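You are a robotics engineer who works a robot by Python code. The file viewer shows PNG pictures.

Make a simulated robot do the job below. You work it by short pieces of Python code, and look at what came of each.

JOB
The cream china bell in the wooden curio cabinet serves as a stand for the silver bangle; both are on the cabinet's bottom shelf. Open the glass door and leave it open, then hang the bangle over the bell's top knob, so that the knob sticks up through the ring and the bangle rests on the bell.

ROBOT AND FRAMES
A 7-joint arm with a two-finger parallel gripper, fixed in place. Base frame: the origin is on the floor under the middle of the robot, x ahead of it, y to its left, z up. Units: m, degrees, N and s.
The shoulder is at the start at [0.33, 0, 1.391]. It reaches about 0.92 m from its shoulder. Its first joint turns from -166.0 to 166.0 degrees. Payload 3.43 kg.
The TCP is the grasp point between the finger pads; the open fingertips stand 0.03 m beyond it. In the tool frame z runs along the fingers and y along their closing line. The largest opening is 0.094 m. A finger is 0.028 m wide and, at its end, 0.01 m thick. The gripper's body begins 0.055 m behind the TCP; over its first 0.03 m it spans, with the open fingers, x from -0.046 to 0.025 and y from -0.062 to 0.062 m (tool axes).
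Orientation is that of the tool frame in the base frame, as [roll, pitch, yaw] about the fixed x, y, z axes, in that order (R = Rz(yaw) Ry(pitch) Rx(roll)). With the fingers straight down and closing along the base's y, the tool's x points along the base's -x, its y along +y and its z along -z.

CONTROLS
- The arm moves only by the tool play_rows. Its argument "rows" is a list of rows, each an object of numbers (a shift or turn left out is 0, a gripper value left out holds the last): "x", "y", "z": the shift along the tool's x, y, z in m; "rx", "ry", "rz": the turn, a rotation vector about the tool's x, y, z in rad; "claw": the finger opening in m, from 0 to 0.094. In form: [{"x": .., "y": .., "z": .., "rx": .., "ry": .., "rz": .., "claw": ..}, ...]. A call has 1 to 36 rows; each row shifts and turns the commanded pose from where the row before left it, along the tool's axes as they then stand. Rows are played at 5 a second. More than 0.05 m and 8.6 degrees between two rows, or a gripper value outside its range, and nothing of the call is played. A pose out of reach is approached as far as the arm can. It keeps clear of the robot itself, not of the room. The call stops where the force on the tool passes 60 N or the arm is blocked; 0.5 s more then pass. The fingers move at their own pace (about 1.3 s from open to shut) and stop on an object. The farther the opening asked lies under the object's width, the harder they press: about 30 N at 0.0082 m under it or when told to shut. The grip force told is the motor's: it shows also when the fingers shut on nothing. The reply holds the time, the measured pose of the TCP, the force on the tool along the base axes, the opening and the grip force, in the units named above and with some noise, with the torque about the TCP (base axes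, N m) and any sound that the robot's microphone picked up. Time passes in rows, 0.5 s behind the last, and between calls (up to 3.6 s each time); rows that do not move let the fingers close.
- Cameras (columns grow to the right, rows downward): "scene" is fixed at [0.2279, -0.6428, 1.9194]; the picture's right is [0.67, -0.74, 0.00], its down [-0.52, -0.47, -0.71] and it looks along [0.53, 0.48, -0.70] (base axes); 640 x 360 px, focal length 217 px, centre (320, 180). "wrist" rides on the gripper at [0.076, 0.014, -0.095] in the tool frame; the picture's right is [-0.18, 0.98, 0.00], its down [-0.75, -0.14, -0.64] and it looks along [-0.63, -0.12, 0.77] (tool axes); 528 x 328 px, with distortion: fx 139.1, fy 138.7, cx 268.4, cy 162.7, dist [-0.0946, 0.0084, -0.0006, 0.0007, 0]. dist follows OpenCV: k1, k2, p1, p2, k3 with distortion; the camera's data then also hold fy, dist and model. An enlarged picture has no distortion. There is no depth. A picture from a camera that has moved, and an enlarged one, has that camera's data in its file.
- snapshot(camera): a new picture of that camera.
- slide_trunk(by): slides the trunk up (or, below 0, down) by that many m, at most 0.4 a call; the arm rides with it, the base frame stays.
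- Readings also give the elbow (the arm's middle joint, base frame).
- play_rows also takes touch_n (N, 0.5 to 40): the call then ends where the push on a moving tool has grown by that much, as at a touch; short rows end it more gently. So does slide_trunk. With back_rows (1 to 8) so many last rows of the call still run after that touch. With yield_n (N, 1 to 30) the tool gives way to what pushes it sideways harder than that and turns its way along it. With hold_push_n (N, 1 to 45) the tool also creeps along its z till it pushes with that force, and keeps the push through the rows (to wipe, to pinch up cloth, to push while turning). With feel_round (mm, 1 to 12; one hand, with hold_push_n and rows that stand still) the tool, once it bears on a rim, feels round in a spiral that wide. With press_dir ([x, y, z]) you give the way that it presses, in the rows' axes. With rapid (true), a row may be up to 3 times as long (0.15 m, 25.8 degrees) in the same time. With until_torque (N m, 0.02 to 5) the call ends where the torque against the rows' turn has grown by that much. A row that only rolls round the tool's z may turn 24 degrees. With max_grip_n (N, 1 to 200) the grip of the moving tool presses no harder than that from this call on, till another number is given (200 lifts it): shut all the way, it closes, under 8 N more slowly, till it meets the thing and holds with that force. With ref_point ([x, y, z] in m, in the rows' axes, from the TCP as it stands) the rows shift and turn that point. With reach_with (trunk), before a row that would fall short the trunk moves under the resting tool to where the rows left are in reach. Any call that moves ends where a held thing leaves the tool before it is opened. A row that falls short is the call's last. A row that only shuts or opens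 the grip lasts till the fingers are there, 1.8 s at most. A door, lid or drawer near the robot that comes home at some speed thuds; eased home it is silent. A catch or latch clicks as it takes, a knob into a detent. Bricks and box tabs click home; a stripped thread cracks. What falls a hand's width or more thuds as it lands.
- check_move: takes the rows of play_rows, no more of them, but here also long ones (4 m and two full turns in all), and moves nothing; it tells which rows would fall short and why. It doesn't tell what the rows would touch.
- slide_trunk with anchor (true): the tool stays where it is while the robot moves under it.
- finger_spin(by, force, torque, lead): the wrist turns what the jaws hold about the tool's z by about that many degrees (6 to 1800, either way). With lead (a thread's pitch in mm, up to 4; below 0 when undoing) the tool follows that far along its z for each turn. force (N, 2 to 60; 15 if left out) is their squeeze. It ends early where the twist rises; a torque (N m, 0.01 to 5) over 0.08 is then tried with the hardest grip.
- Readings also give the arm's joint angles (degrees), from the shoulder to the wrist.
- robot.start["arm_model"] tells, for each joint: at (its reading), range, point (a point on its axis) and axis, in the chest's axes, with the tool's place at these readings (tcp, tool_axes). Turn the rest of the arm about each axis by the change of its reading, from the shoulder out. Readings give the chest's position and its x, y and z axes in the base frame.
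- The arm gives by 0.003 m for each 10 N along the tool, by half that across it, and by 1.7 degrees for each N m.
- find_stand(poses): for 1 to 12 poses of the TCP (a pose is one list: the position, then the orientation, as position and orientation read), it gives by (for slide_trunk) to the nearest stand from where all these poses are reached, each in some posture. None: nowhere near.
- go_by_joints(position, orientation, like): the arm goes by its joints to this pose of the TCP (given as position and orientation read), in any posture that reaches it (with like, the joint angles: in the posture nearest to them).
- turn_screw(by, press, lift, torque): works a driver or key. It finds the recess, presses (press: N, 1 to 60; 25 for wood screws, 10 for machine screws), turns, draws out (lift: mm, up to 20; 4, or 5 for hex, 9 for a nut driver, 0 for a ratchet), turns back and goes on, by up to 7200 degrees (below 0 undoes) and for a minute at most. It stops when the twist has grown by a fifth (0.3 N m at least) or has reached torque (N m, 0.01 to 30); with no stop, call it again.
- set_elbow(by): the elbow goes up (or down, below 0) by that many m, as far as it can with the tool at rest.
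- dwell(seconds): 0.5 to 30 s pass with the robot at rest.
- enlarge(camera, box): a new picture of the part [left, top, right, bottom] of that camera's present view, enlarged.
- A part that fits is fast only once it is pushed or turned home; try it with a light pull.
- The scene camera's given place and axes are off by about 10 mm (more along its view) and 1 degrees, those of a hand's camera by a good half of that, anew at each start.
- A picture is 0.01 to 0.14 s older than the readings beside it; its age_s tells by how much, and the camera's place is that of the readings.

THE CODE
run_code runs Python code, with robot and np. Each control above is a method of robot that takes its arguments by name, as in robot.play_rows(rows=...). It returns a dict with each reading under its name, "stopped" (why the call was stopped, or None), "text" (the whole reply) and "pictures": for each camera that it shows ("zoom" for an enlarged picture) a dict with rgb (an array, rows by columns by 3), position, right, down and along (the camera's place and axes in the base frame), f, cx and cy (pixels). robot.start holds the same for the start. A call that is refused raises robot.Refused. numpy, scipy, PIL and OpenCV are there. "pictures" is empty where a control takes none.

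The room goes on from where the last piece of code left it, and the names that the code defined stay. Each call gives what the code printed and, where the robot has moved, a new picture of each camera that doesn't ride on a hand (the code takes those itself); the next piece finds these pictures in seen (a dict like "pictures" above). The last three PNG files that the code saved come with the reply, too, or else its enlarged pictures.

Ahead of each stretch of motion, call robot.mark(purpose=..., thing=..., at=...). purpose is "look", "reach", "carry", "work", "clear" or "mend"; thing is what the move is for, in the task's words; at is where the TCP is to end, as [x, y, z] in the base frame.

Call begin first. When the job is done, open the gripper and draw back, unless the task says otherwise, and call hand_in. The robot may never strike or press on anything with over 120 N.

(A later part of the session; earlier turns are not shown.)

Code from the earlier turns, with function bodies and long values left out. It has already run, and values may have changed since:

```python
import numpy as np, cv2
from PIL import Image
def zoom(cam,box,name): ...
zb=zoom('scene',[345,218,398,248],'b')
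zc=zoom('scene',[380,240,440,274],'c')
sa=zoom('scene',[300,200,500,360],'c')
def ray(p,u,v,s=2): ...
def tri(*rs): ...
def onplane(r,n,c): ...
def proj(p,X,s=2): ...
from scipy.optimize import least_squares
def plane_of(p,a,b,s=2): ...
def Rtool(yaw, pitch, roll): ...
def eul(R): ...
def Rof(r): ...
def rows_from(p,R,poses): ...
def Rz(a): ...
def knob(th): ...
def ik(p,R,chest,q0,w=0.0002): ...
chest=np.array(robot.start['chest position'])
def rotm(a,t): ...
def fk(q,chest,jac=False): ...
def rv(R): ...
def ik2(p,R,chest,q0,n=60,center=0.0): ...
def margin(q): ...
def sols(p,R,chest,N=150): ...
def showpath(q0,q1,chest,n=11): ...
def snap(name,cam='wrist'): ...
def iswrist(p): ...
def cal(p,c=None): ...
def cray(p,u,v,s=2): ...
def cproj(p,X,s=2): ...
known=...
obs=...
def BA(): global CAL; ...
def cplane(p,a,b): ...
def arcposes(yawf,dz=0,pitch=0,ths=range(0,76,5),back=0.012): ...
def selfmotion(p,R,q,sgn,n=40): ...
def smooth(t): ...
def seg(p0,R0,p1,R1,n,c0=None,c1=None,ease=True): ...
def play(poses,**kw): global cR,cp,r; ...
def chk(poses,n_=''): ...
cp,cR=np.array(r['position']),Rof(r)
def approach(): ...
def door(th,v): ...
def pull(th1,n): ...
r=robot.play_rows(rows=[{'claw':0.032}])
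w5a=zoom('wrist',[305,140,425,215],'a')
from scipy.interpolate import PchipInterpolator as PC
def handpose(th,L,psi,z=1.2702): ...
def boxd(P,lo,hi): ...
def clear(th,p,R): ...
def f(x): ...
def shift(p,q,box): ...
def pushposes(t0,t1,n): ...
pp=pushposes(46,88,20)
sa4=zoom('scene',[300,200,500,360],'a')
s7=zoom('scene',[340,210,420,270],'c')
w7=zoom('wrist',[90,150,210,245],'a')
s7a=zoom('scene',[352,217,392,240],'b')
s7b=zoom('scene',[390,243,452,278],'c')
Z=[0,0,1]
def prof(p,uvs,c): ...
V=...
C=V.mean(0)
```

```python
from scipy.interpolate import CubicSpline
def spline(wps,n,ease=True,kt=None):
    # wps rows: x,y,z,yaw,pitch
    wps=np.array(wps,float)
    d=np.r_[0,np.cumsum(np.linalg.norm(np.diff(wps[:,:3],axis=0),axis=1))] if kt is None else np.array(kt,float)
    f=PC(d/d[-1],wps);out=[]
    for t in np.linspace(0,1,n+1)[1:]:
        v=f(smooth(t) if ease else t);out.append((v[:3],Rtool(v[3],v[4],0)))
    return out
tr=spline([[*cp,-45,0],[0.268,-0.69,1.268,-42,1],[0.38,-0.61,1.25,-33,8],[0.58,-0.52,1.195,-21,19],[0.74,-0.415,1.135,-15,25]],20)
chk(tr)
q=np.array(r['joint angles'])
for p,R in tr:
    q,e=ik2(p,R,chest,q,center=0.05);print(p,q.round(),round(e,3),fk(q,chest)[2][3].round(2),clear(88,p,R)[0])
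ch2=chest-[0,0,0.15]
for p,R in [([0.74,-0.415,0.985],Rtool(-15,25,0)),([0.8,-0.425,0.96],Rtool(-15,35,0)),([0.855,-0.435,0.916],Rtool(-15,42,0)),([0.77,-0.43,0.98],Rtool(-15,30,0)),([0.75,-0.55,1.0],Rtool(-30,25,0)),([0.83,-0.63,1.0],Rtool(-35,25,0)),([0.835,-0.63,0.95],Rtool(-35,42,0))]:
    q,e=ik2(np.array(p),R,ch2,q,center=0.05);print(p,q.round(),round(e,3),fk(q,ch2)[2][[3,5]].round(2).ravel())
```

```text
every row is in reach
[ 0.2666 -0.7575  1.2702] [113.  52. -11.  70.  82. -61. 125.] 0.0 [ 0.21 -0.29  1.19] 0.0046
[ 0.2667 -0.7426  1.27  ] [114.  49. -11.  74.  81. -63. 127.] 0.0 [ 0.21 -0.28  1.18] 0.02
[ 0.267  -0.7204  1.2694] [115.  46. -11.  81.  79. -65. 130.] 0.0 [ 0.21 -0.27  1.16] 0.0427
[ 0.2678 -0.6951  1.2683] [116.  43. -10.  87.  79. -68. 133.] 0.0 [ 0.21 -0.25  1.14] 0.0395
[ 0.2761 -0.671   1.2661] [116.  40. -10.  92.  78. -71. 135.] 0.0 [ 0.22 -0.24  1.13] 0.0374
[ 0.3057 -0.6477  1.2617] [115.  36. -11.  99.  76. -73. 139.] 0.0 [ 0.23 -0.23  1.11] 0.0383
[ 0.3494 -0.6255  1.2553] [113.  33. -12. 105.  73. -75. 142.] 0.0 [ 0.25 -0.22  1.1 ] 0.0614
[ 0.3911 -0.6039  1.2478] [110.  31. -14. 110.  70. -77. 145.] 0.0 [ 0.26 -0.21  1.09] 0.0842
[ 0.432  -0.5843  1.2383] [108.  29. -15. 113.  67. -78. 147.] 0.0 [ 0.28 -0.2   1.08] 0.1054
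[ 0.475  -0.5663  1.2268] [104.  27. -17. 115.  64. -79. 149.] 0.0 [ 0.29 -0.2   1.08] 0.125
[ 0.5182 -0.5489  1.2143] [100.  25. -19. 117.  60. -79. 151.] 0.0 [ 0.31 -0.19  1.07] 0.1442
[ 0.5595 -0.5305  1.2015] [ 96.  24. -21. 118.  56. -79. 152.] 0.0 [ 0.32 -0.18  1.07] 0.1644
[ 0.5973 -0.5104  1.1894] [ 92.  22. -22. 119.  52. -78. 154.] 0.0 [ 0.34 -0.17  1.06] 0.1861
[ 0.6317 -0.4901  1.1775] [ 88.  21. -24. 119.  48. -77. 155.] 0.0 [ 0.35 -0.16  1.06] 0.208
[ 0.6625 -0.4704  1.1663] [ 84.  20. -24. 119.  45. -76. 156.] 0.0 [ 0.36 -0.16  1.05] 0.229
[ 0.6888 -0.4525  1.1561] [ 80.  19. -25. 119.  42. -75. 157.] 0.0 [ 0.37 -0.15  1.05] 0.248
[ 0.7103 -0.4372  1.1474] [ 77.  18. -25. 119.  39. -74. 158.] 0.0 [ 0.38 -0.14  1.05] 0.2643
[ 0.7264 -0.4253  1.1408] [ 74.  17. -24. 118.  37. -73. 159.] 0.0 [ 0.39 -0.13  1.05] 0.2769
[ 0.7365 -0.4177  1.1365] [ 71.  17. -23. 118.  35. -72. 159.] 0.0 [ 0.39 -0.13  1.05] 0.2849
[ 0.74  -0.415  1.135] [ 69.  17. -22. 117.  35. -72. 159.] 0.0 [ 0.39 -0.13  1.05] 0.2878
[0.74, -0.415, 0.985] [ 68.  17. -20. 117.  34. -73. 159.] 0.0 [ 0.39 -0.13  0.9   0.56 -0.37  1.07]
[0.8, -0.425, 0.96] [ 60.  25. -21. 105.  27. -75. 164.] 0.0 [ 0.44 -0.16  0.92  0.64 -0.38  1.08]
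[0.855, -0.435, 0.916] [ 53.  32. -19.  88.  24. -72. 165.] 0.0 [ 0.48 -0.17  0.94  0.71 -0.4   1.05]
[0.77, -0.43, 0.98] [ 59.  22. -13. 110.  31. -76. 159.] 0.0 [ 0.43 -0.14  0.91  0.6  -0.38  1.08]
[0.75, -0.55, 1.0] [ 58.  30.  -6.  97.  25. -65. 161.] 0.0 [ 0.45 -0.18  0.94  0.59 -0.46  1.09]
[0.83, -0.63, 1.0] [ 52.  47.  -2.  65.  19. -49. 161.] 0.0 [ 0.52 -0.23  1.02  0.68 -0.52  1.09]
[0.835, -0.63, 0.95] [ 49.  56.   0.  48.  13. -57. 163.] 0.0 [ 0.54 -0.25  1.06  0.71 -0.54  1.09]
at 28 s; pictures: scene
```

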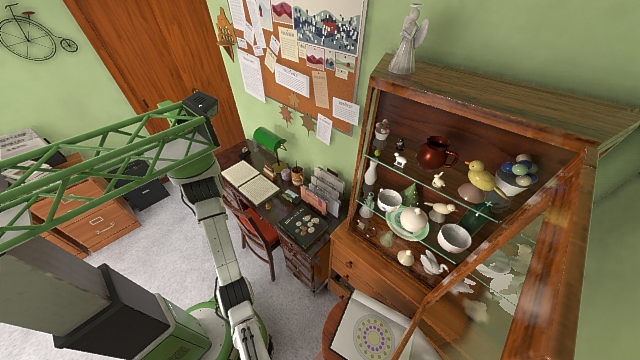

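```python
print('chair foot',onplane(cray(sa,68,365),Z,0))
tr=spline([[*cp,-45,0],[0.268,-0.69,1.268,-42,1],[0.38,-0.61,1.245,-33,8],[0.58,-0.52,1.18,-21,19],[0.745,-0.415,1.105,-15,25]],22)
tr=[(p,R,(0.018 if i>=5 else None)) for i,(p,R) in enumerate(tr)]
robot.mark(purpose='reach',thing='silver bangle',at=[0.857,-0.434,0.918])
play(tr)
w8=zoom('wrist',[150,70,400,225],'a');P8,R8=np.array(r['position']),Rof(r)
if not r['stopped'] and r['elbow'][1]<-0.08:
    r=robot.slide_trunk(by=-0.11);print(r['text'])
    cp=cp-[0,0,0.11]
    w9=zoom('wrist',[150,40,400,195],'b');P9,R9=np.array(r['position']),Rof(r)
    s9=zoom('scene',[290,180,450,290],'c')
```

```text
chair foot [0.468  0.1389 0.    ]
t: 33.9
position: [0.7482, -0.4239, 1.1045]
orientation: [179.1, -65.2, -15.4]
wrist_force: [0.8, -0.4, -0.1]
wrist_torque: [-0.04, 0.01, -0.01]
finger_gap: 0.0175
finger_force: 0.2
joint angles: [85.5, 17.8, -42.3, 113.2, 34.5, -63.2, 161.9]
elbow: [0.3672, -0.1376, 1.0459]
joints allow a turn about the tool's z of: [10.0, -360.0]
trunk travel left (down, up): [-0.586, 0.024]
chest position: [0.3302, -0.0006, 1.3897]
chest axes: [[1.0, 0.0, -0.0001], [0.0, 1.0, 0.0001], [0.0001, -0.0001, 1.0]]
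t: 35.8
position: [0.7481, -0.4246, 0.9954]
orientation: [179.1, -65.2, -15.4]
wrist_force: [-0.4, -0.7, 0.2]
wrist_torque: [0.01, -0.01, 0.03]
finger_gap: 0.0175
finger_force: 0.1
joint angles: [86.8, 18.2, -43.9, 113.1, 34.6, -62.9, 162.4]
elbow: [0.3659, -0.1388, 0.9373]
trunk travel left (down, up): [-0.476, 0.134]
chest position: [0.3302, -0.0002, 1.2825]
chest axes: [[1.0, 0.0, -0.0002], [0.0, 1.0, 0.0001], [0.0002, -0.0001, 1.0]]
at 36 s; pictures: scene, a.png, b.png, c.png
```

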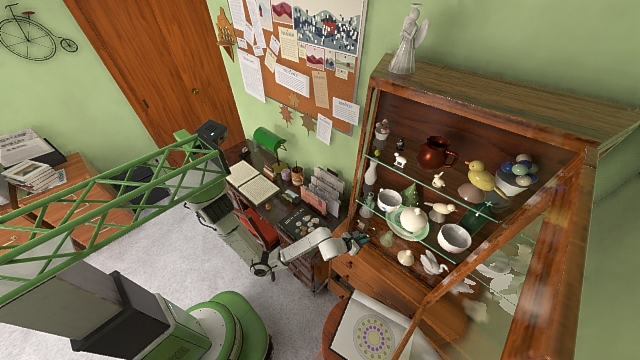

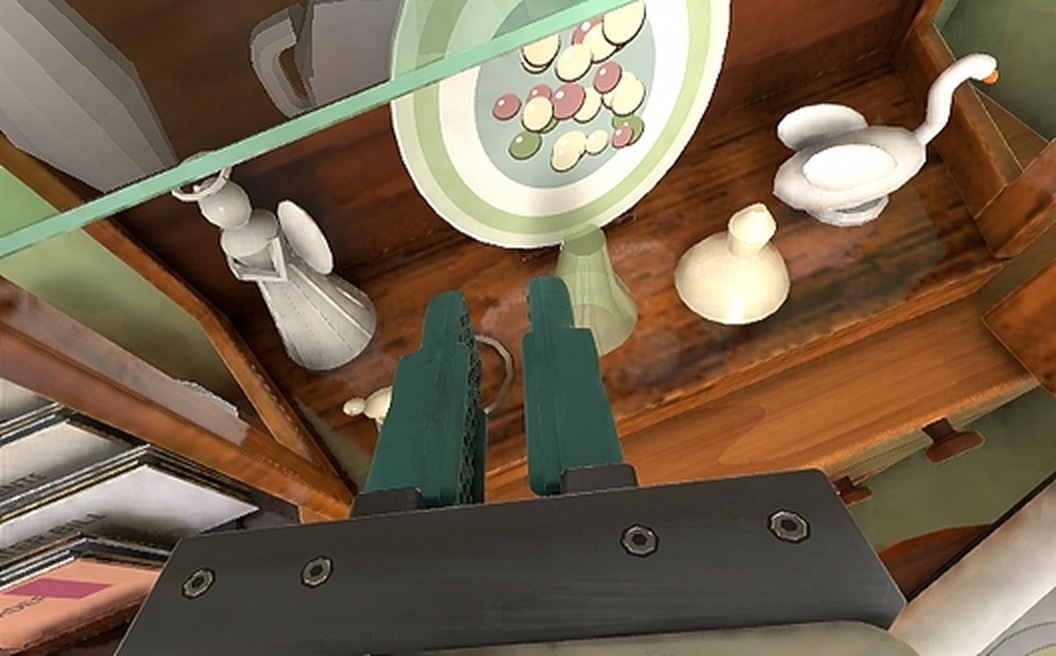

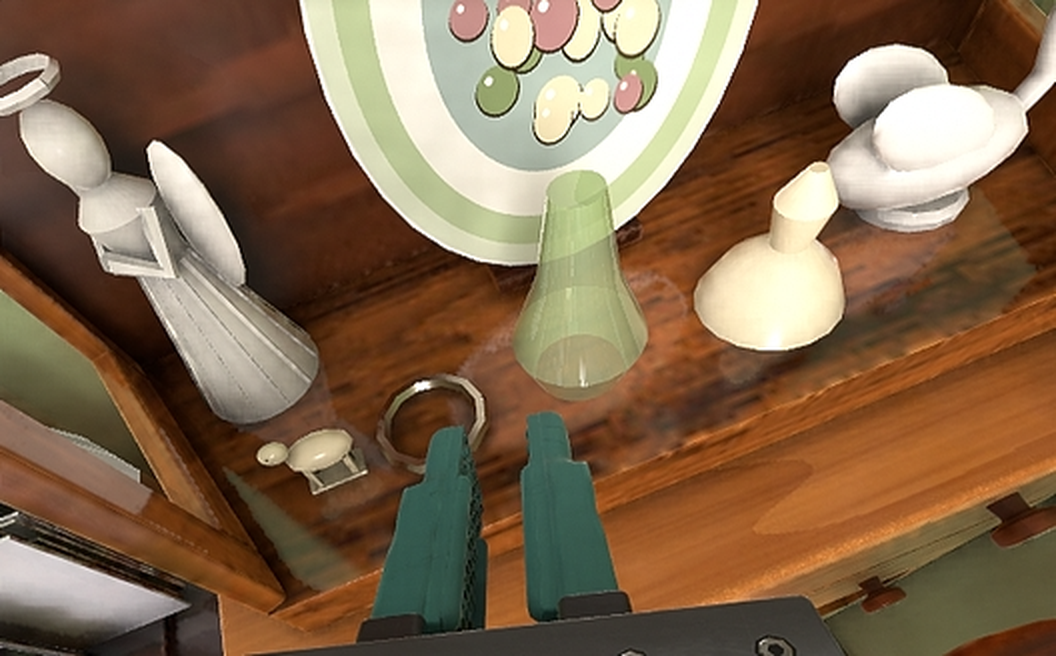

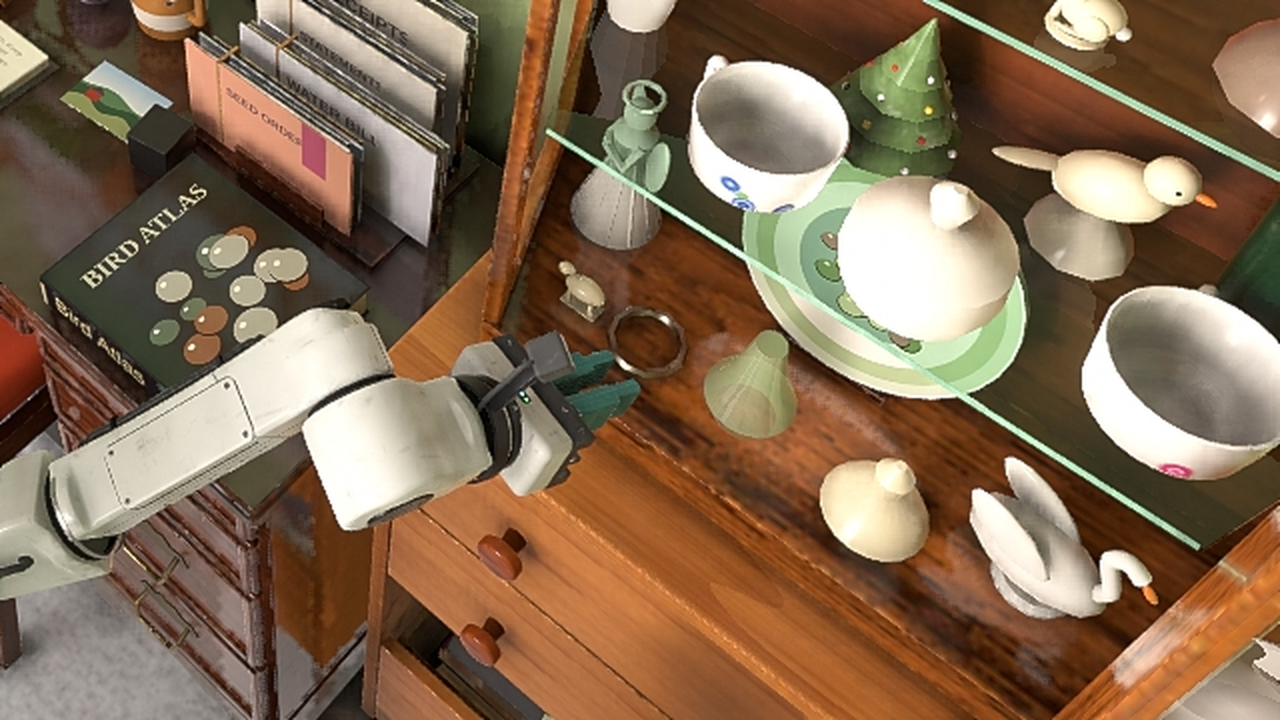

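```python
cp,cR=P9.copy(),R9.copy();chest=np.array(r['chest position'])
obs['bangle']+=[(w9,433,425)]
obs['lambFR']+=[(w9,367,472)];obs['lambFL']+=[(w9,312,492)]
obs['belltop']+=[(w9,818,167),(w8,759,207)]
obs['berry']+=[(w9,628,93),(w8,622,134)]
obs['vasetop']=[(zb,1090,352),(w9,577,188),(w8,584,241),(w5a,412,193)]
obs['shelfFL']+=[(w9,273,613)]
BA();print()
w9a=zoom('wrist',[290,70,370,130],'a')
w9b=zoom('wrist',[205,110,300,170],'b')
s9a=zoom('scene',[295,215,385,266],'c')
def overlay(p,name,curves,col=(255,0,0)):
    im=np.array(Image.fromarray(p['rgb']).resize((p['rgb'].shape[1]*2,p['rgb'].shape[0]*2),Image.LANCZOS))
    for c in curves:
        uv=cproj(p,np.array(c));cv2.polylines(im,[np.round(uv*16).astype(np.int32)],False,col,1,cv2.LINE_AA,4)
    Image.fromarray(im).save(name+'.png')
def circ(c,ax,rad,n=48):
    ax=np.array(ax,float);u=np.cross(ax,[0.01,1,0.02]) if abs(ax[1])<.7 else np.cross(ax,[0,0,1]);u/=np.linalg.norm(u);v=np.cross(ax,u)
    t=np.linspace(0,2*np.pi,n+1)[:,None];return np.array(c)+rad*(np.cos(t)*u+np.sin(t)*v)
q=np.array(r['joint angles']);P,R,pts,J=fk(q,chest,True);a6=J[3:,5];wc=P9-0.205*R9[:,2];print(P,pts[5],wc,a6)
a6=a6*np.sign(a6[1])
overlay(s9a,'c',[circ(wc+a6*d,a6,0.045) for d in (-0.05,0.04,0.10)])
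```

```text
CAL [-0.0095 -0.0038  0.0028 -0.0034 -0.0051 -0.0062 -0.0013 -0.     -0.0084 -0.0075 -0.006  -0.0055] 21.63411673504728
chestFL [ 0.7374 -0.2405  0.8347] [0.0001, 0.0001]
chestFR [ 0.7354 -0.937   0.8405] [0.0013, 0.0013]
dk1 [ 0.7142 -0.3977  0.7337] [0.0009, 0.001, 0.0009]
dk2 [ 0.7134 -0.3998  0.5438] [0.0008, 0.0008]
doorBL [ 0.7841 -0.3027  0.8453] [0.0017, 0.0017]
stile [ 0.7841 -0.3704  0.854 ] [0.0012, 0.0002, 0.0012]
pad [ 0.5075 -0.6821  0.8023] [0.0001, 0.0001]
hl [ 0.7783 -0.7572  0.9956] [0.0005, 0.0005]
hu_top [ 0.7766 -0.7575  1.5839] [0.0004, 0.0004]
hu_bot [ 0.7764 -0.7577  1.5089] [0.0003, 0.0003]
halo [ 0.9728 -0.315   1.0449] [0.0013, 0.0013, 0.0027, 0.0007]
knob [ 0.7563 -0.3563  1.2698] [0.0008, 0.0009, 0.0009, 0.001]
tgreen [ 0.7589 -0.3315  1.1162] [0.0004, 0.0005, 0.0009]
tright [ 0.7583 -0.3443  1.0863] [0.0004, 0.0006, 0.0009]
tleft [ 0.7584 -0.316   1.1262] [0.0003, 0.0005, 0.0005]
flower [ 0.822  -0.4494  1.19  ] [0.0002, 0.0003, 0.0001]
sugar [ 0.8655 -0.5675  1.2314] [0.0001, 0.0015, 0.0015]
vasetop [ 0.8751 -0.5025  0.9885] [0.0009, 0.0012, 0.0002, 0.0009]
ttop [ 0.7484 -0.3514  1.2542] [0.0002, 0.0002]
bangle [ 0.8734 -0.411   0.8923] [0.0008, 0.0015, 0.001, 0.0017]
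belltop [ 0.8686 -0.6164  0.9601] [0.0008, 0.0007, 0.0014, 0.0005, 0.0014, 0.0018]
berry [ 0.9593 -0.5682  0.9693] [0.0004, 0.0005, 0.0004, 0.0009, 0.0015, 0.0021]
lambFR [ 0.862  -0.3661  0.8888] [0.0008, 0.0005, 0.001]
lambFL [ 0.8619 -0.3333  0.8898] [0.0006, 0.0004, 0.0003]
wingF [ 0.8914 -0.6651  0.9561] [0.0007, 0.0008, 0.0003]
wingB [ 0.9328 -0.6726  0.9546] [0.0009, 0.0005, 0.0007]
tail [ 0.8933 -0.6687  0.925 ] [0.0038, 0.0038]
shelfFL [ 0.8021 -0.299   0.8876] [0.0011, 0.0006, 0.0007]
0.001 0.0006 0.0023 0.0018 0.0007 0.0009 0.0009 0.0017 
[ 0.7471 -0.4251  0.9966] [ 0.5688 -0.3724  1.0829] [ 0.5696 -0.3721  1.0814] [-0.39   -0.8809 -0.268 ]
at 36 s; pictures: a.png, b.png, c.png
```

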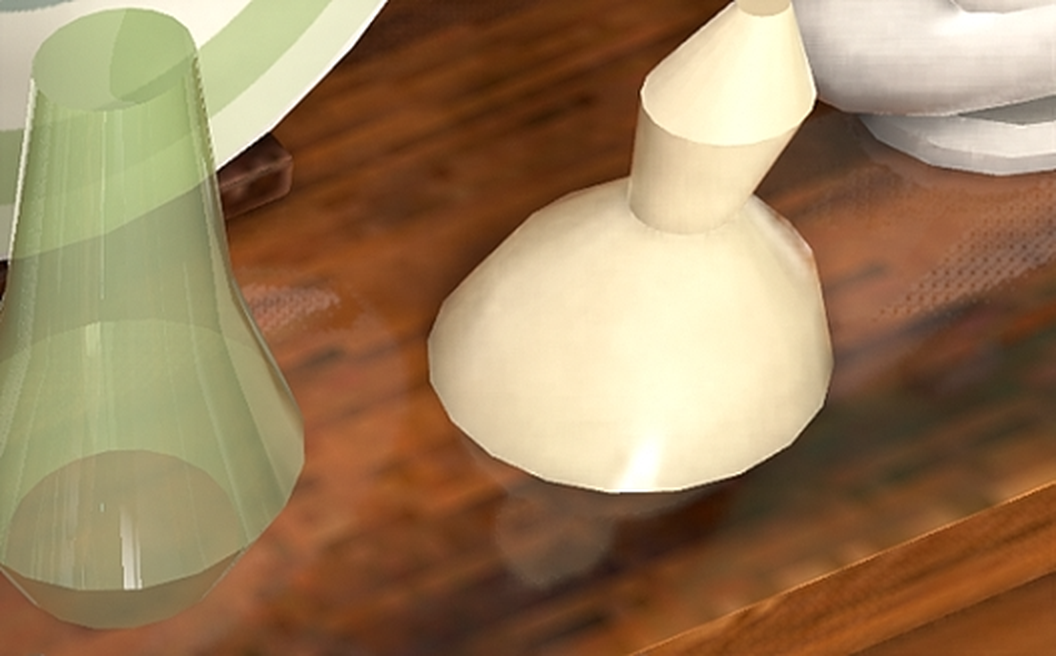

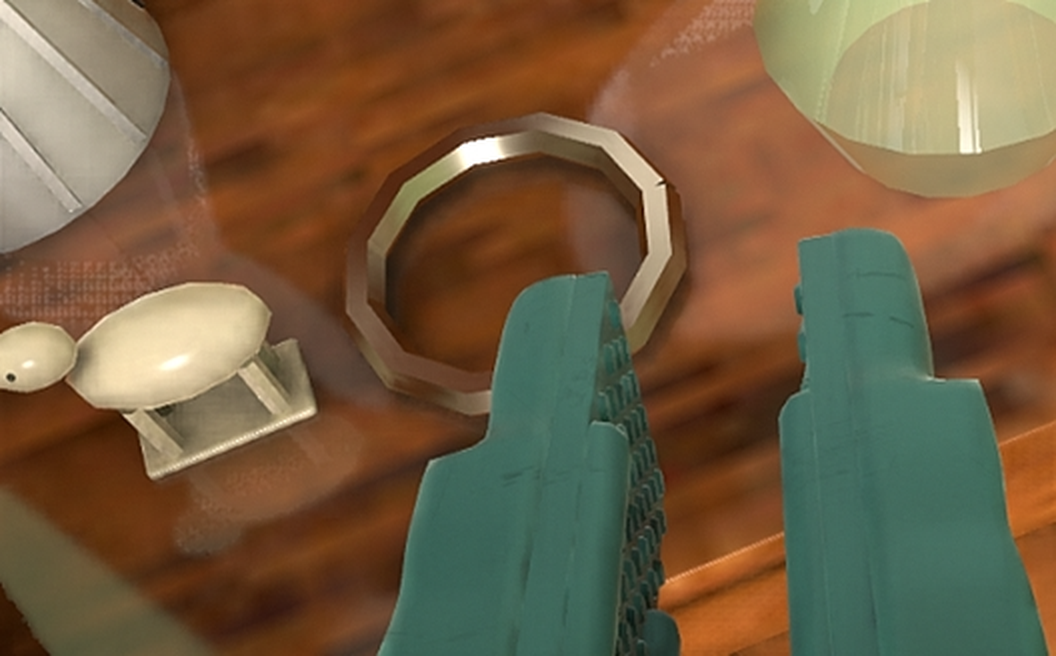

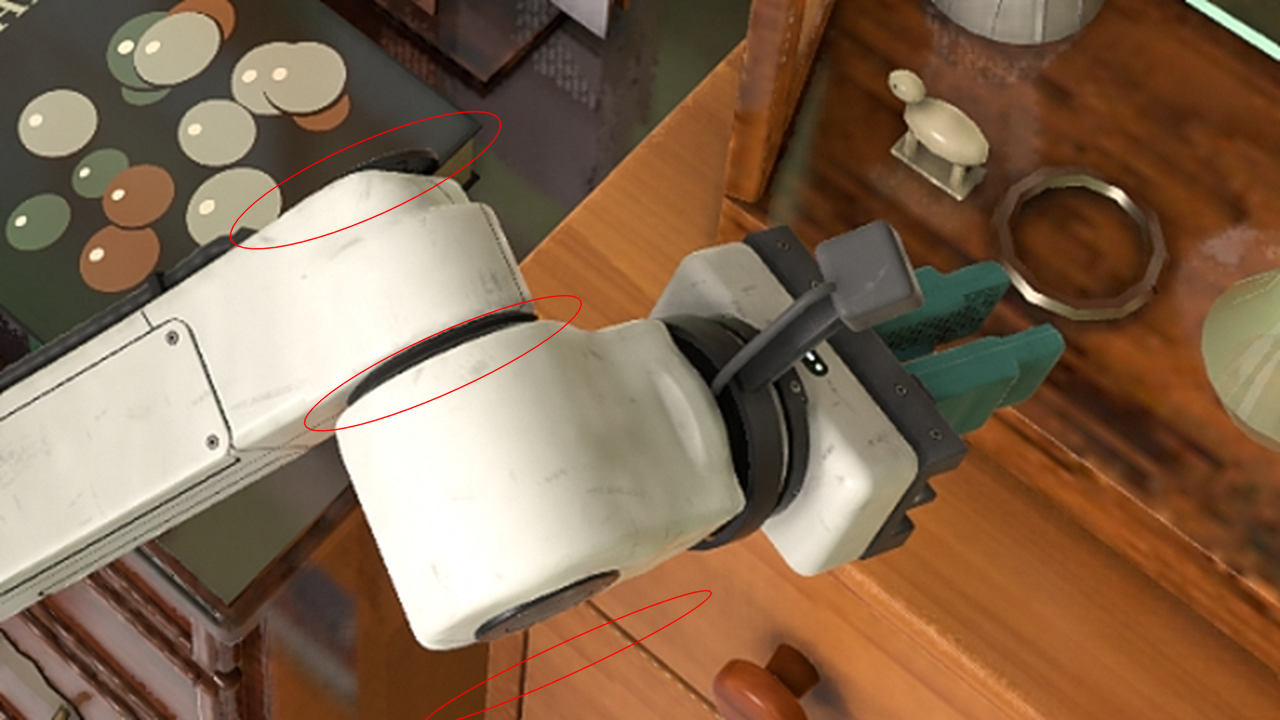

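```python
obs['seam']=[(s7a,779,577),(w9b,664,184)]
obs['lambFR'][-1]=(w9b,317,411);obs['lambFL'][-1]=(w9b,149,477)
obs['bangle'][-1]=(w9b,517,263)
BA();print()
for z in (0.888,0.890,0.892):
    V=np.array([onplane(cray(w9b,*uv),Z,z) for uv in [(348,243),(346,312),(385,385),(470,413),(688,257),(677,186),(625,133),(545,112),(457,128),(390,177)]])
    s=least_squares(lambda x:np.linalg.norm(V[:,:2]-x[:2],axis=1)-x[2],[.87,-.41,.03]);print(z,s.x,s.fun,np.degrees(np.arctan2(*(V[:,:2]-s.x[:2])[:,::-1].T)).round())
    V=np.array([onplane(cray(w9a,*uv),Z,z-0.003) for uv in [(428,345),(431,383),(462,428),(530,470),(615,491),(700,488),(748,472),(796,441),(825,405),(833,362)]])
    s=least_squares(lambda x:np.linalg.norm(V[:,:2]-x[:2],axis=1)-x[2],[.87,-.61,.03]);print('bell',s.x,s.fun)
    V=np.array([onplane(cray(s7b,*uv),Z,z-0.003) for uv in [(157,245),(160,297),(178,345),(210,394),(255,432),(305,457),(360,468),(412,466),(457,446),(487,410),(500,365)]])
    s=least_squares(lambda x:np.linalg.norm(V[:,:2]-x[:2],axis=1)-x[2],[.87,-.61,.03]);print('bell s',s.x,s.fun)
print('bell prof');prof(w9a,[(441,307),(485,257),(532,212),(580,189),(627,178),(640,92),(817,92),(752,195),(785,218),(812,250),(826,310)],(0.8675,-0.6164))
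print('vase prof');prof(w9a,[(200,55),(217,180),(232,275),(270,345),(302,420),(280,505),(245,555)],(0.875,-0.5025))
```

```text
CAL [-0.0093 -0.0043  0.0029 -0.0041 -0.0054 -0.0063 -0.0014  0.0001 -0.0085 -0.0072 -0.0059 -0.0056] 21.748817255600937
chestFL [ 0.7373 -0.2406  0.8343] [0.0002, 0.0002]
chestFR [ 0.7354 -0.9373  0.8403] [0.0013, 0.0013]
dk1 [ 0.7141 -0.3979  0.7333] [0.0009, 0.0009, 0.0009]
dk2 [ 0.7133 -0.4     0.5431] [0.0009, 0.0009]
doorBL [ 0.7841 -0.3028  0.8448] [0.0018, 0.0018]
stile [ 0.7841 -0.3705  0.8537] [0.0012, 0.0001, 0.0012]
pad [ 0.5074 -0.6823  0.8021] [0.0001, 0.0001]
hl [ 0.7783 -0.7573  0.9955] [0.0006, 0.0006]
hu_top [ 0.7767 -0.7574  1.584 ] [0.0004, 0.0004]
hu_bot [ 0.7764 -0.7576  1.509 ] [0.0002, 0.0002]
halo [ 0.9726 -0.315   1.0448] [0.0013, 0.0015, 0.0028, 0.0007]
knob [ 0.7563 -0.3563  1.2698] [0.0008, 0.001, 0.0009, 0.001]
tgreen [ 0.7589 -0.3315  1.1161] [0.0005, 0.0005, 0.0009]
tright [ 0.7582 -0.3443  1.0862] [0.0004, 0.0006, 0.001]
tleft [ 0.7583 -0.316   1.1261] [0.0004, 0.0005, 0.0005]
flower [ 0.822  -0.4494  1.19  ] [0.0002, 0.0003, 0.0002]
sugar [ 0.8655 -0.5674  1.2314] [0.0001, 0.0015, 0.0015]
vasetop [ 0.8751 -0.5025  0.9886] [0.0007, 0.0011, 0.0002, 0.0009]
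ttop [ 0.7484 -0.3514  1.2541] [0.0002, 0.0002]
bangle [ 0.8729 -0.4114  0.8931] [0.0005, 0.0012, 0.0011, 0.0012]
belltop [ 0.8686 -0.6164  0.9601] [0.0007, 0.0006, 0.0014, 0.0005, 0.0014, 0.0018]
berry [ 0.9593 -0.5682  0.9694] [0.0003, 0.0005, 0.0004, 0.0009, 0.0015, 0.0021]
lambFR [ 0.8615 -0.3664  0.8892] [0.0009, 0.0005, 0.001]
lambFL [ 0.861  -0.3335  0.8902] [0.0005, 0.0008, 0.0007]
wingF [ 0.8911 -0.6651  0.9563] [0.0007, 0.0007, 0.0003]
wingB [ 0.9325 -0.6727  0.9549] [0.0009, 0.0004, 0.0007]
tail [ 0.8929 -0.6687  0.9254] [0.0039, 0.0039]
shelfFL [ 0.8018 -0.2991  0.8877] [0.001, 0.0006, 0.0005]
seam [ 0.8767 -0.4431  0.8927] [0.0007, 0.0007]
0.001 0.0007 0.0024 0.0018 0.0008 0.001 0.0009 0.0017 
0.888 [ 0.8781 -0.4114  0.035 ] [-0.0003 -0.001   0.0006  0.0003  0.     -0.0003 -0.0003  0.0001  0.0009 -0.    ] [  58.   86.  119.  150. -118.  -90.  -59.  -29.    2.   29.]
bell [ 0.8707 -0.6205  0.0406] [ 0.0001  0.0004 -0.0002 -0.0007 -0.0002  0.0005  0.0003  0.0001  0.0001 -0.0005]
bell s [ 0.8732 -0.6167  0.0401] [ 0.0002 -0.0002 -0.0003  0.0003  0.0002  0.     -0.0003  0.0001  0.0002 -0.     -0.0001]
0.89 [ 0.8764 -0.4115  0.0347] [-0.0003 -0.001   0.0006  0.0003  0.     -0.0003 -0.0003  0.0001  0.0009 -0.    ] [  58.   86.  119.  150. -118.  -90.  -59.  -29.    2.   29.]
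bell [ 0.8691 -0.6187  0.0403] [ 0.0001  0.0004 -0.0002 -0.0007 -0.0002  0.0005  0.0003  0.0001  0.0001 -0.0005]
bell s [ 0.8719 -0.6168  0.04  ] [ 0.0002 -0.0002 -0.0003  0.0003  0.0002  0.     -0.0003  0.0001  0.0002 -0.     -0.0001]
0.892 [ 0.8747 -0.4115  0.0344] [-0.0003 -0.001   0.0006  0.0003  0.     -0.0003 -0.0003  0.0001  0.0009 -0.    ] [  58.   86.  119.  150. -118.  -90.  -59.  -29.    2.   29.]
bell [ 0.8675 -0.617   0.0399] [ 0.0001  0.0004 -0.0002 -0.0007 -0.0002  0.0005  0.0003  0.0001  0.0001 -0.0005]
bell s [ 0.8707 -0.6168  0.0399] [ 0.0002 -0.0002 -0.0003  0.0003  0.0002  0.     -0.0003  0.0001  0.0002 -0.     -0.0001]
bell prof
  r 0.0386 z 0.8959
  r 0.0324 z 0.9080
  r 0.0260 z 0.9182
  r 0.0186 z 0.9235
  r 0.0110 z 0.9264
  r 0.0139 z 0.9425
  r 0.0136 z 0.9462
  r 0.0109 z 0.9268
  r 0.0178 z 0.9240
  r 0.0245 z 0.9195
  r 0.0318 z 0.9093
vase prof
  r 0.0130 z 0.9866
  r 0.0165 z 0.9672
  r 0.0200 z 0.9500
  r 0.0276 z 0.9364
  r 0.0350 z 0.9206
  r 0.0331 z 0.8981
  r 0.0272 z 0.8819
at 36 s; pictures: none, as the robot has not moved
```

```python
RC=np.array([0.8747,-0.4114,0.892]);ZS=0.8885
Rg=Rtool(-15,40,0);CORN=np.array([-0.014,0,0.03]);fw=Rz(-15)[:,0]
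tgt=RC+0.028*Rg[:,1];tgt[2]=ZS
Gp=tgt-Rg@CORN;print(Gp)
pre=Gp+[0,0,0.016]-0.008*fw
ps=spline([[*cp,-15.5,25],[*(pre+[0,0,0.035]-0.04*fw),-15,35],[*pre,-15,40]],11)
chk(ps)
robot.mark(purpose='reach',thing='silver bangle',at=[float(v) for v in Gp])
play(ps);print(pre)
cp,cR=np.array(r['position']),Rof(r);P10,R10=cp.copy(),cR.copy()
w10=zoom('wrist',[190,100,330,187],'a')
s10=zoom('scene',[340,205,410,250],'b')
```

```text
[ 0.8539 -0.4348  0.9185]
 every row is in reach
t: 38.4
position: [0.8449, -0.4322, 0.9331]
orientation: [-179.8, -50.0, -14.8]
wrist_force: [0.3, 0.0, 0.0]
wrist_torque: [0.0, -0.02, 0.02]
finger_gap: 0.0175
finger_force: 0.0
joint angles: [64.7, 30.0, -34.6, 89.5, 27.9, -64.6, 168.4]
elbow: [0.4386, -0.1816, 0.9774]
joints allow a turn about the tool's z of: [10.0, -360.0]
trunk travel left (down, up): [-0.476, 0.134]
chest position: [0.3303, -0.0002, 1.282]
chest axes: [[1.0, 0.0, -0.0002], [0.0, 1.0, 0.0001], [0.0002, -0.0001, 1.0]]
[ 0.8462 -0.4328  0.9345]
at 38 s; pictures: scene, a.png, b.png
```

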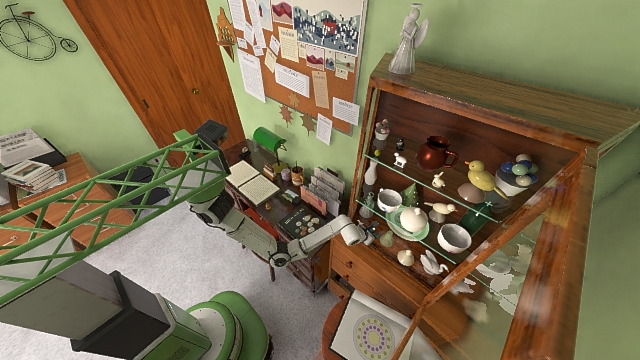

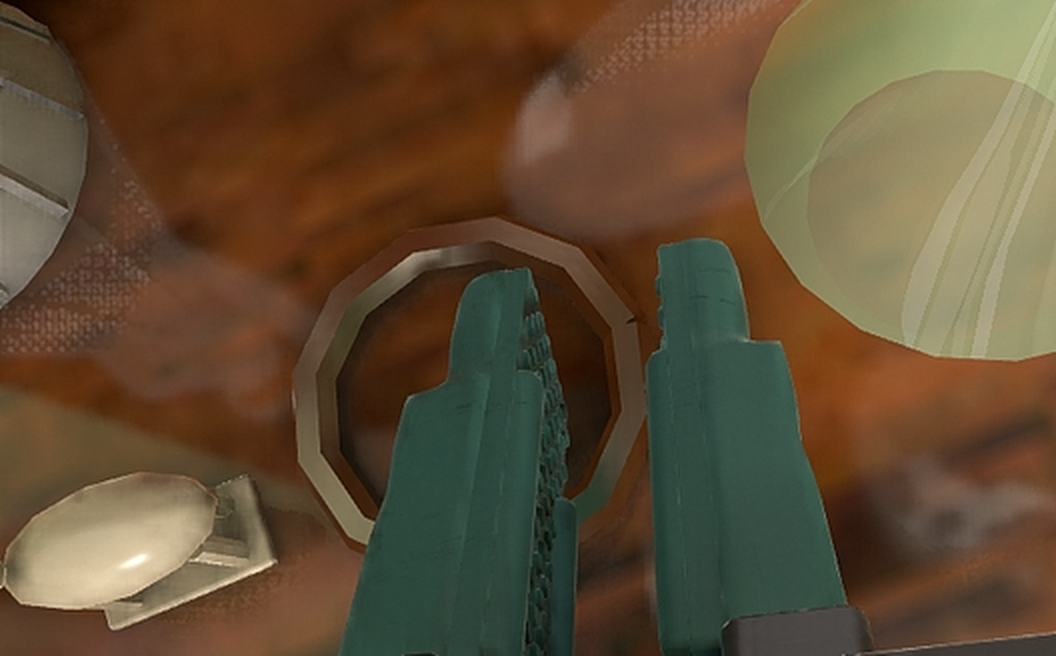

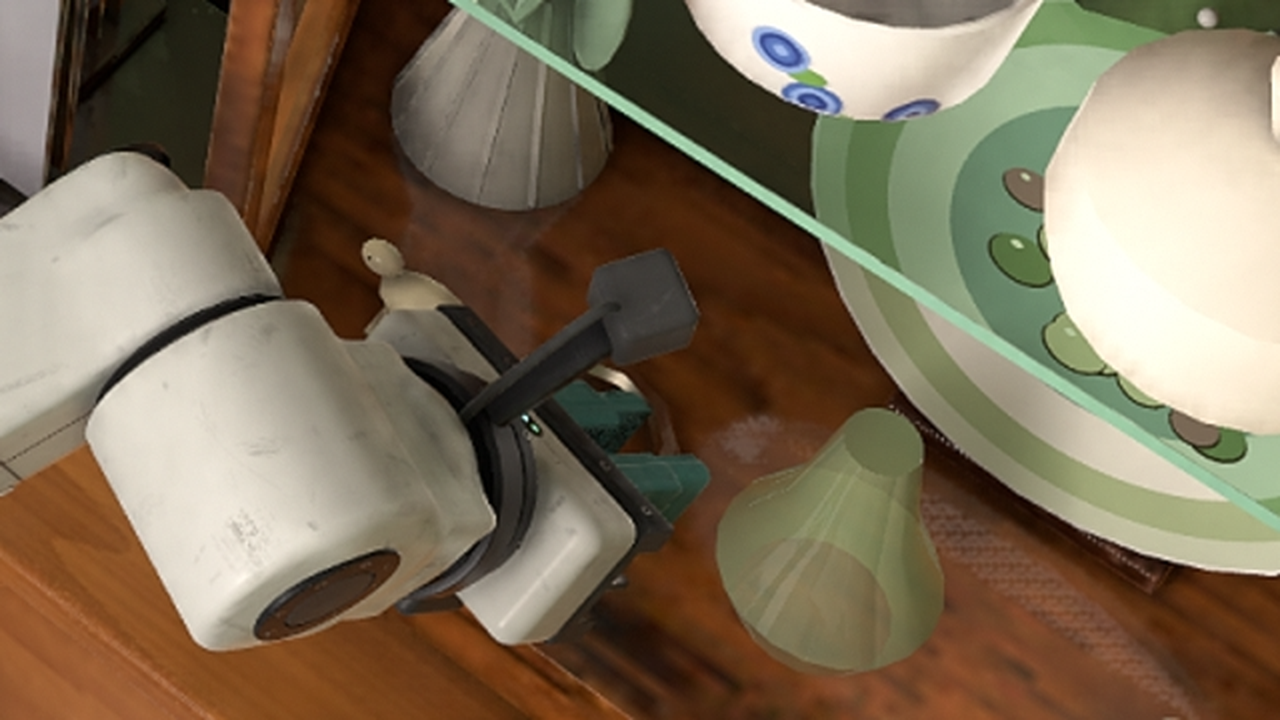

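```python
obs['seam']+=[(w10,633,320)];obs['lambFR']+=[(w10,276,564)];obs['lambFL']+=[(w10,112,629)]
g=0.0175/2
known+= [(w10,(529,268),P10+R10@[.013,-g,.03],.001),(w10,(659,243),P10+R10@[.013,g,.03],.001)]
import io,contextlib
with contextlib.redirect_stdout(io.StringIO()) as f_: BA()
print('\n'.join(l for l in f_.getvalue().split('\n') if l[:4] in('CAL ','seam','lamb','shel','bell','bang','vase') or l[0]=='0'))
def fitc(p,uvs,z):
    V=np.array([onplane(cray(p,*uv),Z,z) for uv in uvs])
    s=least_squares(lambda x:np.linalg.norm(V[:,:2]-x[:2],axis=1)-x[2],[*V[:,:2].mean(0),.03]);print(z,s.x,s.fun,np.degrees(np.arctan2(*(V[:,:2]-s.x[:2])[:,::-1].T)).round());return s.x
for z in (0.890,0.892,0.894): fitc(w10,[(349,548),(300,475),(292,388),(329,295),(407,231),(498,215),(578,249),(636,319),(647,408),(612,495)],z)
fitc(w10,[(777,30),(752,87),(744,152),(755,215),(787,272),(840,322),(908,351),(985,361)],0.912)
for uv in ((529,268),(659,243),(737,260),(779,342)):
    o,d=cray(w10,*uv);print(onplane((R10.T@(o-P10),R10.T@d),[1,0,0],0.013))
```

```text
CAL [-0.0082 -0.0045  0.0032 -0.0042 -0.0067 -0.0062 -0.0004  0.0002 -0.0081 -0.0071 -0.0079 -0.0059] 28.12093768377671
vasetop [ 0.8741 -0.5023  0.9891] [0.001, 0.0016, 0.0001, 0.0009]
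bangle [ 0.8716 -0.4114  0.8942] [0.0004, 0.0015, 0.0013, 0.0015]
belltop [ 0.868  -0.6158  0.9605] [0.001, 0.0008, 0.0014, 0.0007, 0.0017, 0.0018]
lambFR [ 0.8599 -0.3663  0.8908] [0.001, 0.0005, 0.0016, 0.0011]
lambFL [ 0.86   -0.3333  0.8912] [0.0005, 0.0006, 0.0012, 0.0011]
shelfFL [ 0.8016 -0.2988  0.8876] [0.001, 0.001, 0.0009]
seam [ 0.875  -0.4424  0.8944] [0.0009, 0.0014, 0.0013]
0.0013 0.0011 0.0017 0.0012 0.0007 0.0009 0.0012 0.0017 0.0023 0.0008 
0.89 [ 0.8761 -0.4078  0.0337] [ 0.0009  0.     -0.0006 -0.0005  0.0001  0.0006 -0.0001  0.0002 -0.0002 -0.0005] [ 122.   94.   65.   32.   -1.  -31.  -60.  -90. -118. -147.]
0.892 [ 0.8754 -0.4082  0.0333] [ 0.0009  0.     -0.0006 -0.0005  0.0001  0.0006 -0.0001  0.0002 -0.0002 -0.0005] [ 122.   94.   65.   32.   -1.  -31.  -60.  -90. -118. -147.]
0.894 [ 0.8747 -0.4085  0.0329] [ 0.0009  0.     -0.0006 -0.0005  0.0001  0.0006 -0.0001  0.0002 -0.0001 -0.0005] [ 122.   94.   65.   32.   -1.  -31.  -60.  -90. -118. -147.]
0.912 [ 0.8744 -0.5002  0.0358] [ 0.0002 -0.0001 -0.0003 -0.      0.0001  0.0003 -0.     -0.0002] [ 35.  51.  69.  86. 103. 121. 139. 156.]
[ 0.013  -0.0111  0.0304]
[0.013  0.0082 0.0314]
[0.013  0.0187 0.0227]
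[0.013  0.0216 0.0012]
at 38 s; pictures: none, as the robot has not moved
```

```python
RC=np.array([0.875,-0.409,0.892]);tgt=RC+0.029*Rg[:,1];tgt[2]=ZS
Gp=tgt-Rg@CORN;print(Gp)
ps=seg(cp,cR,Gp+[0,0,0.006],Rg,3,ease=False)+[(Gp+[0,0,d],Rg) for d in (0.004,0.0025,0.001,0,-0.001,-0.002,-0.003,-0.004,-0.005)]
robot.mark(purpose='reach',thing='silver bangle',at=[float(v) for v in Gp])
play(ps,touch_n=2)
cp,cR=np.array(r['position']),Rof(r);print('corner',cp+cR@CORN)
w11=zoom('wrist',[190,100,330,187],'a')
s11=zoom('scene',[355,218,400,245],'b')
```

```text
[ 0.854  -0.4334  0.9185]
t: 40.7
position: [0.8556, -0.4329, 0.9204]
orientation: [-180.0, -50.2, -15.2]
wrist_force: [0.0, 1.0, 1.1]
wrist_torque: [0.02, -0.03, 0.02]
finger_gap: 0.0176
finger_force: 0.1
joint angles: [60.5, 29.9, -30.3, 85.8, 26.4, -62.5, 167.0]
elbow: [0.4487, -0.1767, 0.9734]
joints allow a turn about the tool's z of: [10.0, -360.0]
trunk travel left (down, up): [-0.477, 0.133]
chest position: [0.3302, -0.0002, 1.2825]
chest axes: [[1.0, 0.0, -0.0001], [0.0, 1.0, 0.0], [0.0001, 0.0, 1.0]]
stopped in row 9: the force on the tool changed by as much as was asked; the commanded pose now lies on the row's line, as far along as the tool got
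corner [ 0.8692 -0.4366  0.8904]
at 41 s; pictures: scene, a.png, b.png
```

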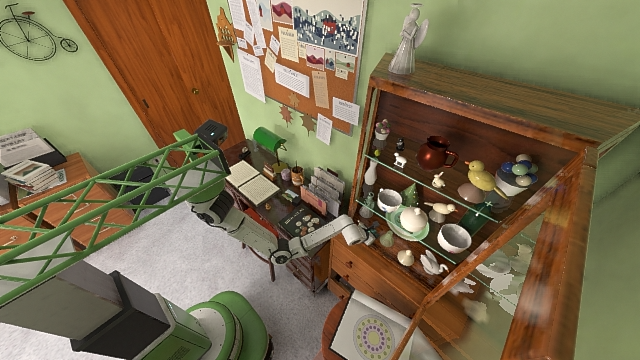

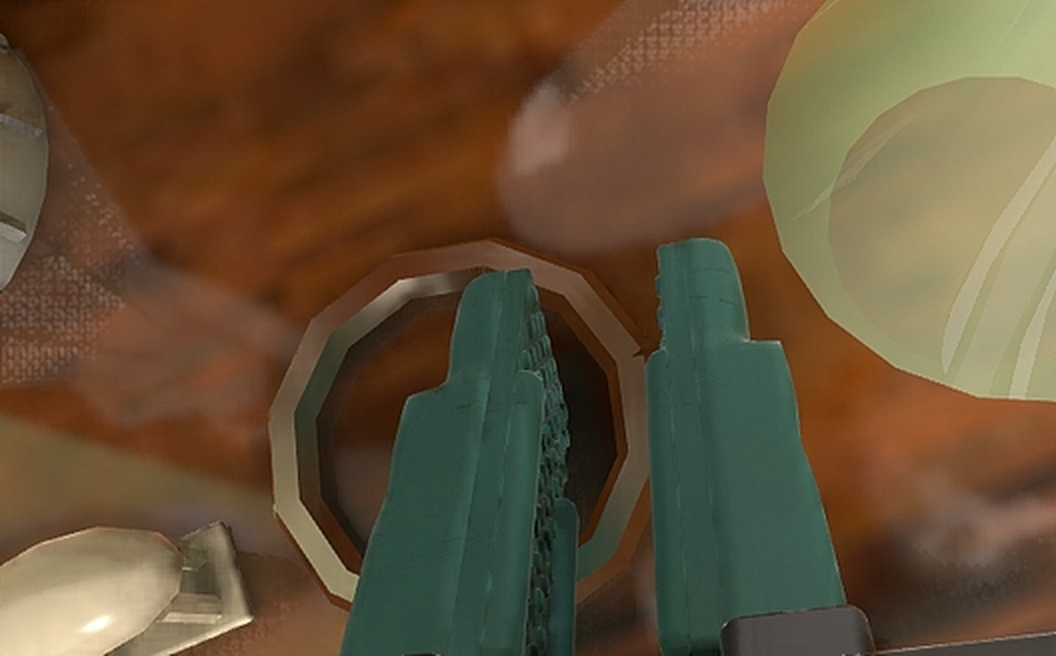

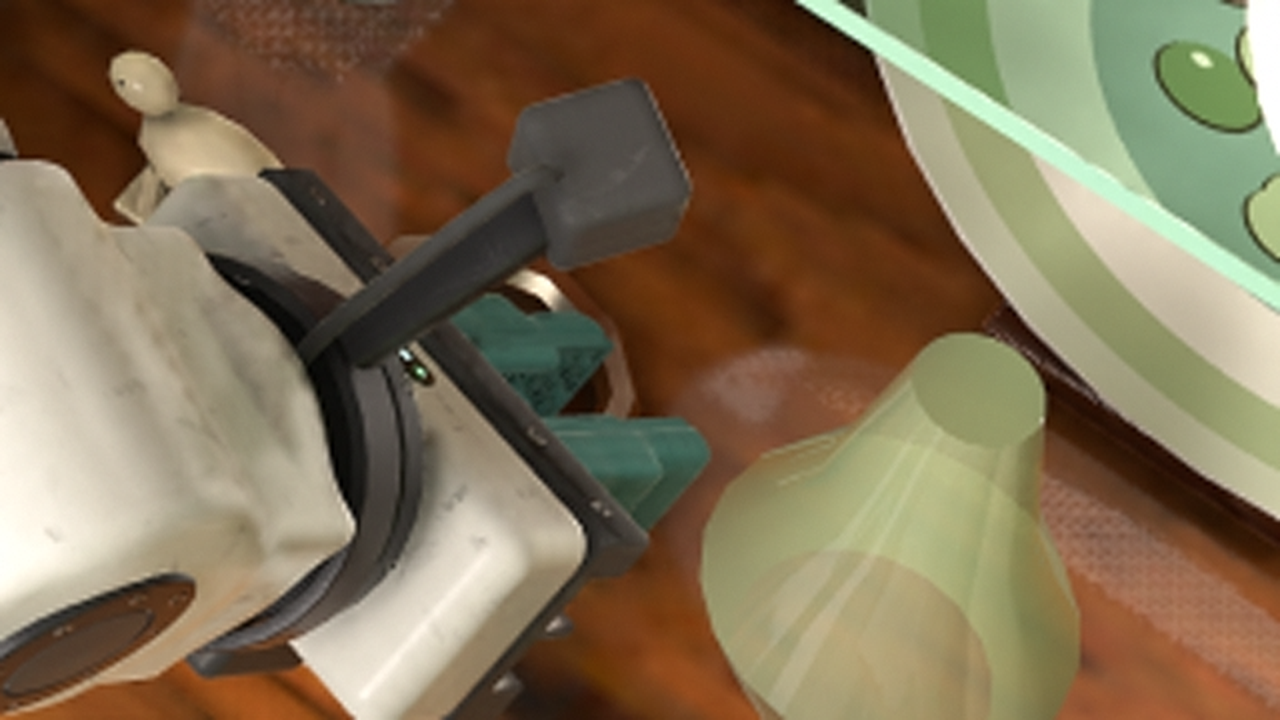

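```python
r=robot.play_rows(rows=[{'claw':0.0}]);print(r['text'])
cp,cR=np.array(r['position']),Rof(r);P12,R12=cp.copy(),cR.copy()
w12=zoom('wrist',[190,100,330,187],'a')
s12=zoom('scene',[355,218,400,245],'b')
```

```text
t: 41.7
position: [0.8555, -0.4329, 0.9204]
orientation: [-179.9, -50.1, -15.4]
wrist_force: [-1.3, -0.5, 1.3]
mean force: [-0.29, -0.08, 1.13]
wrist_torque: [0.03, -0.01, 0.0]
finger_gap: 0.0065
finger_force: 30.7
joint angles: [60.5, 29.9, -30.3, 85.8, 26.4, -62.6, 167.0]
elbow: [0.4487, -0.1767, 0.9734]
joints allow a turn about the tool's z of: [10.0, -360.0]
trunk travel left (down, up): [-0.477, 0.133]
chest position: [0.3302, -0.0002, 1.2825]
chest axes: [[1.0, 0.0, -0.0001], [0.0, 1.0, 0.0], [0.0001, 0.0, 1.0]]
at 42 s; pictures: scene, a.png, b.png
```

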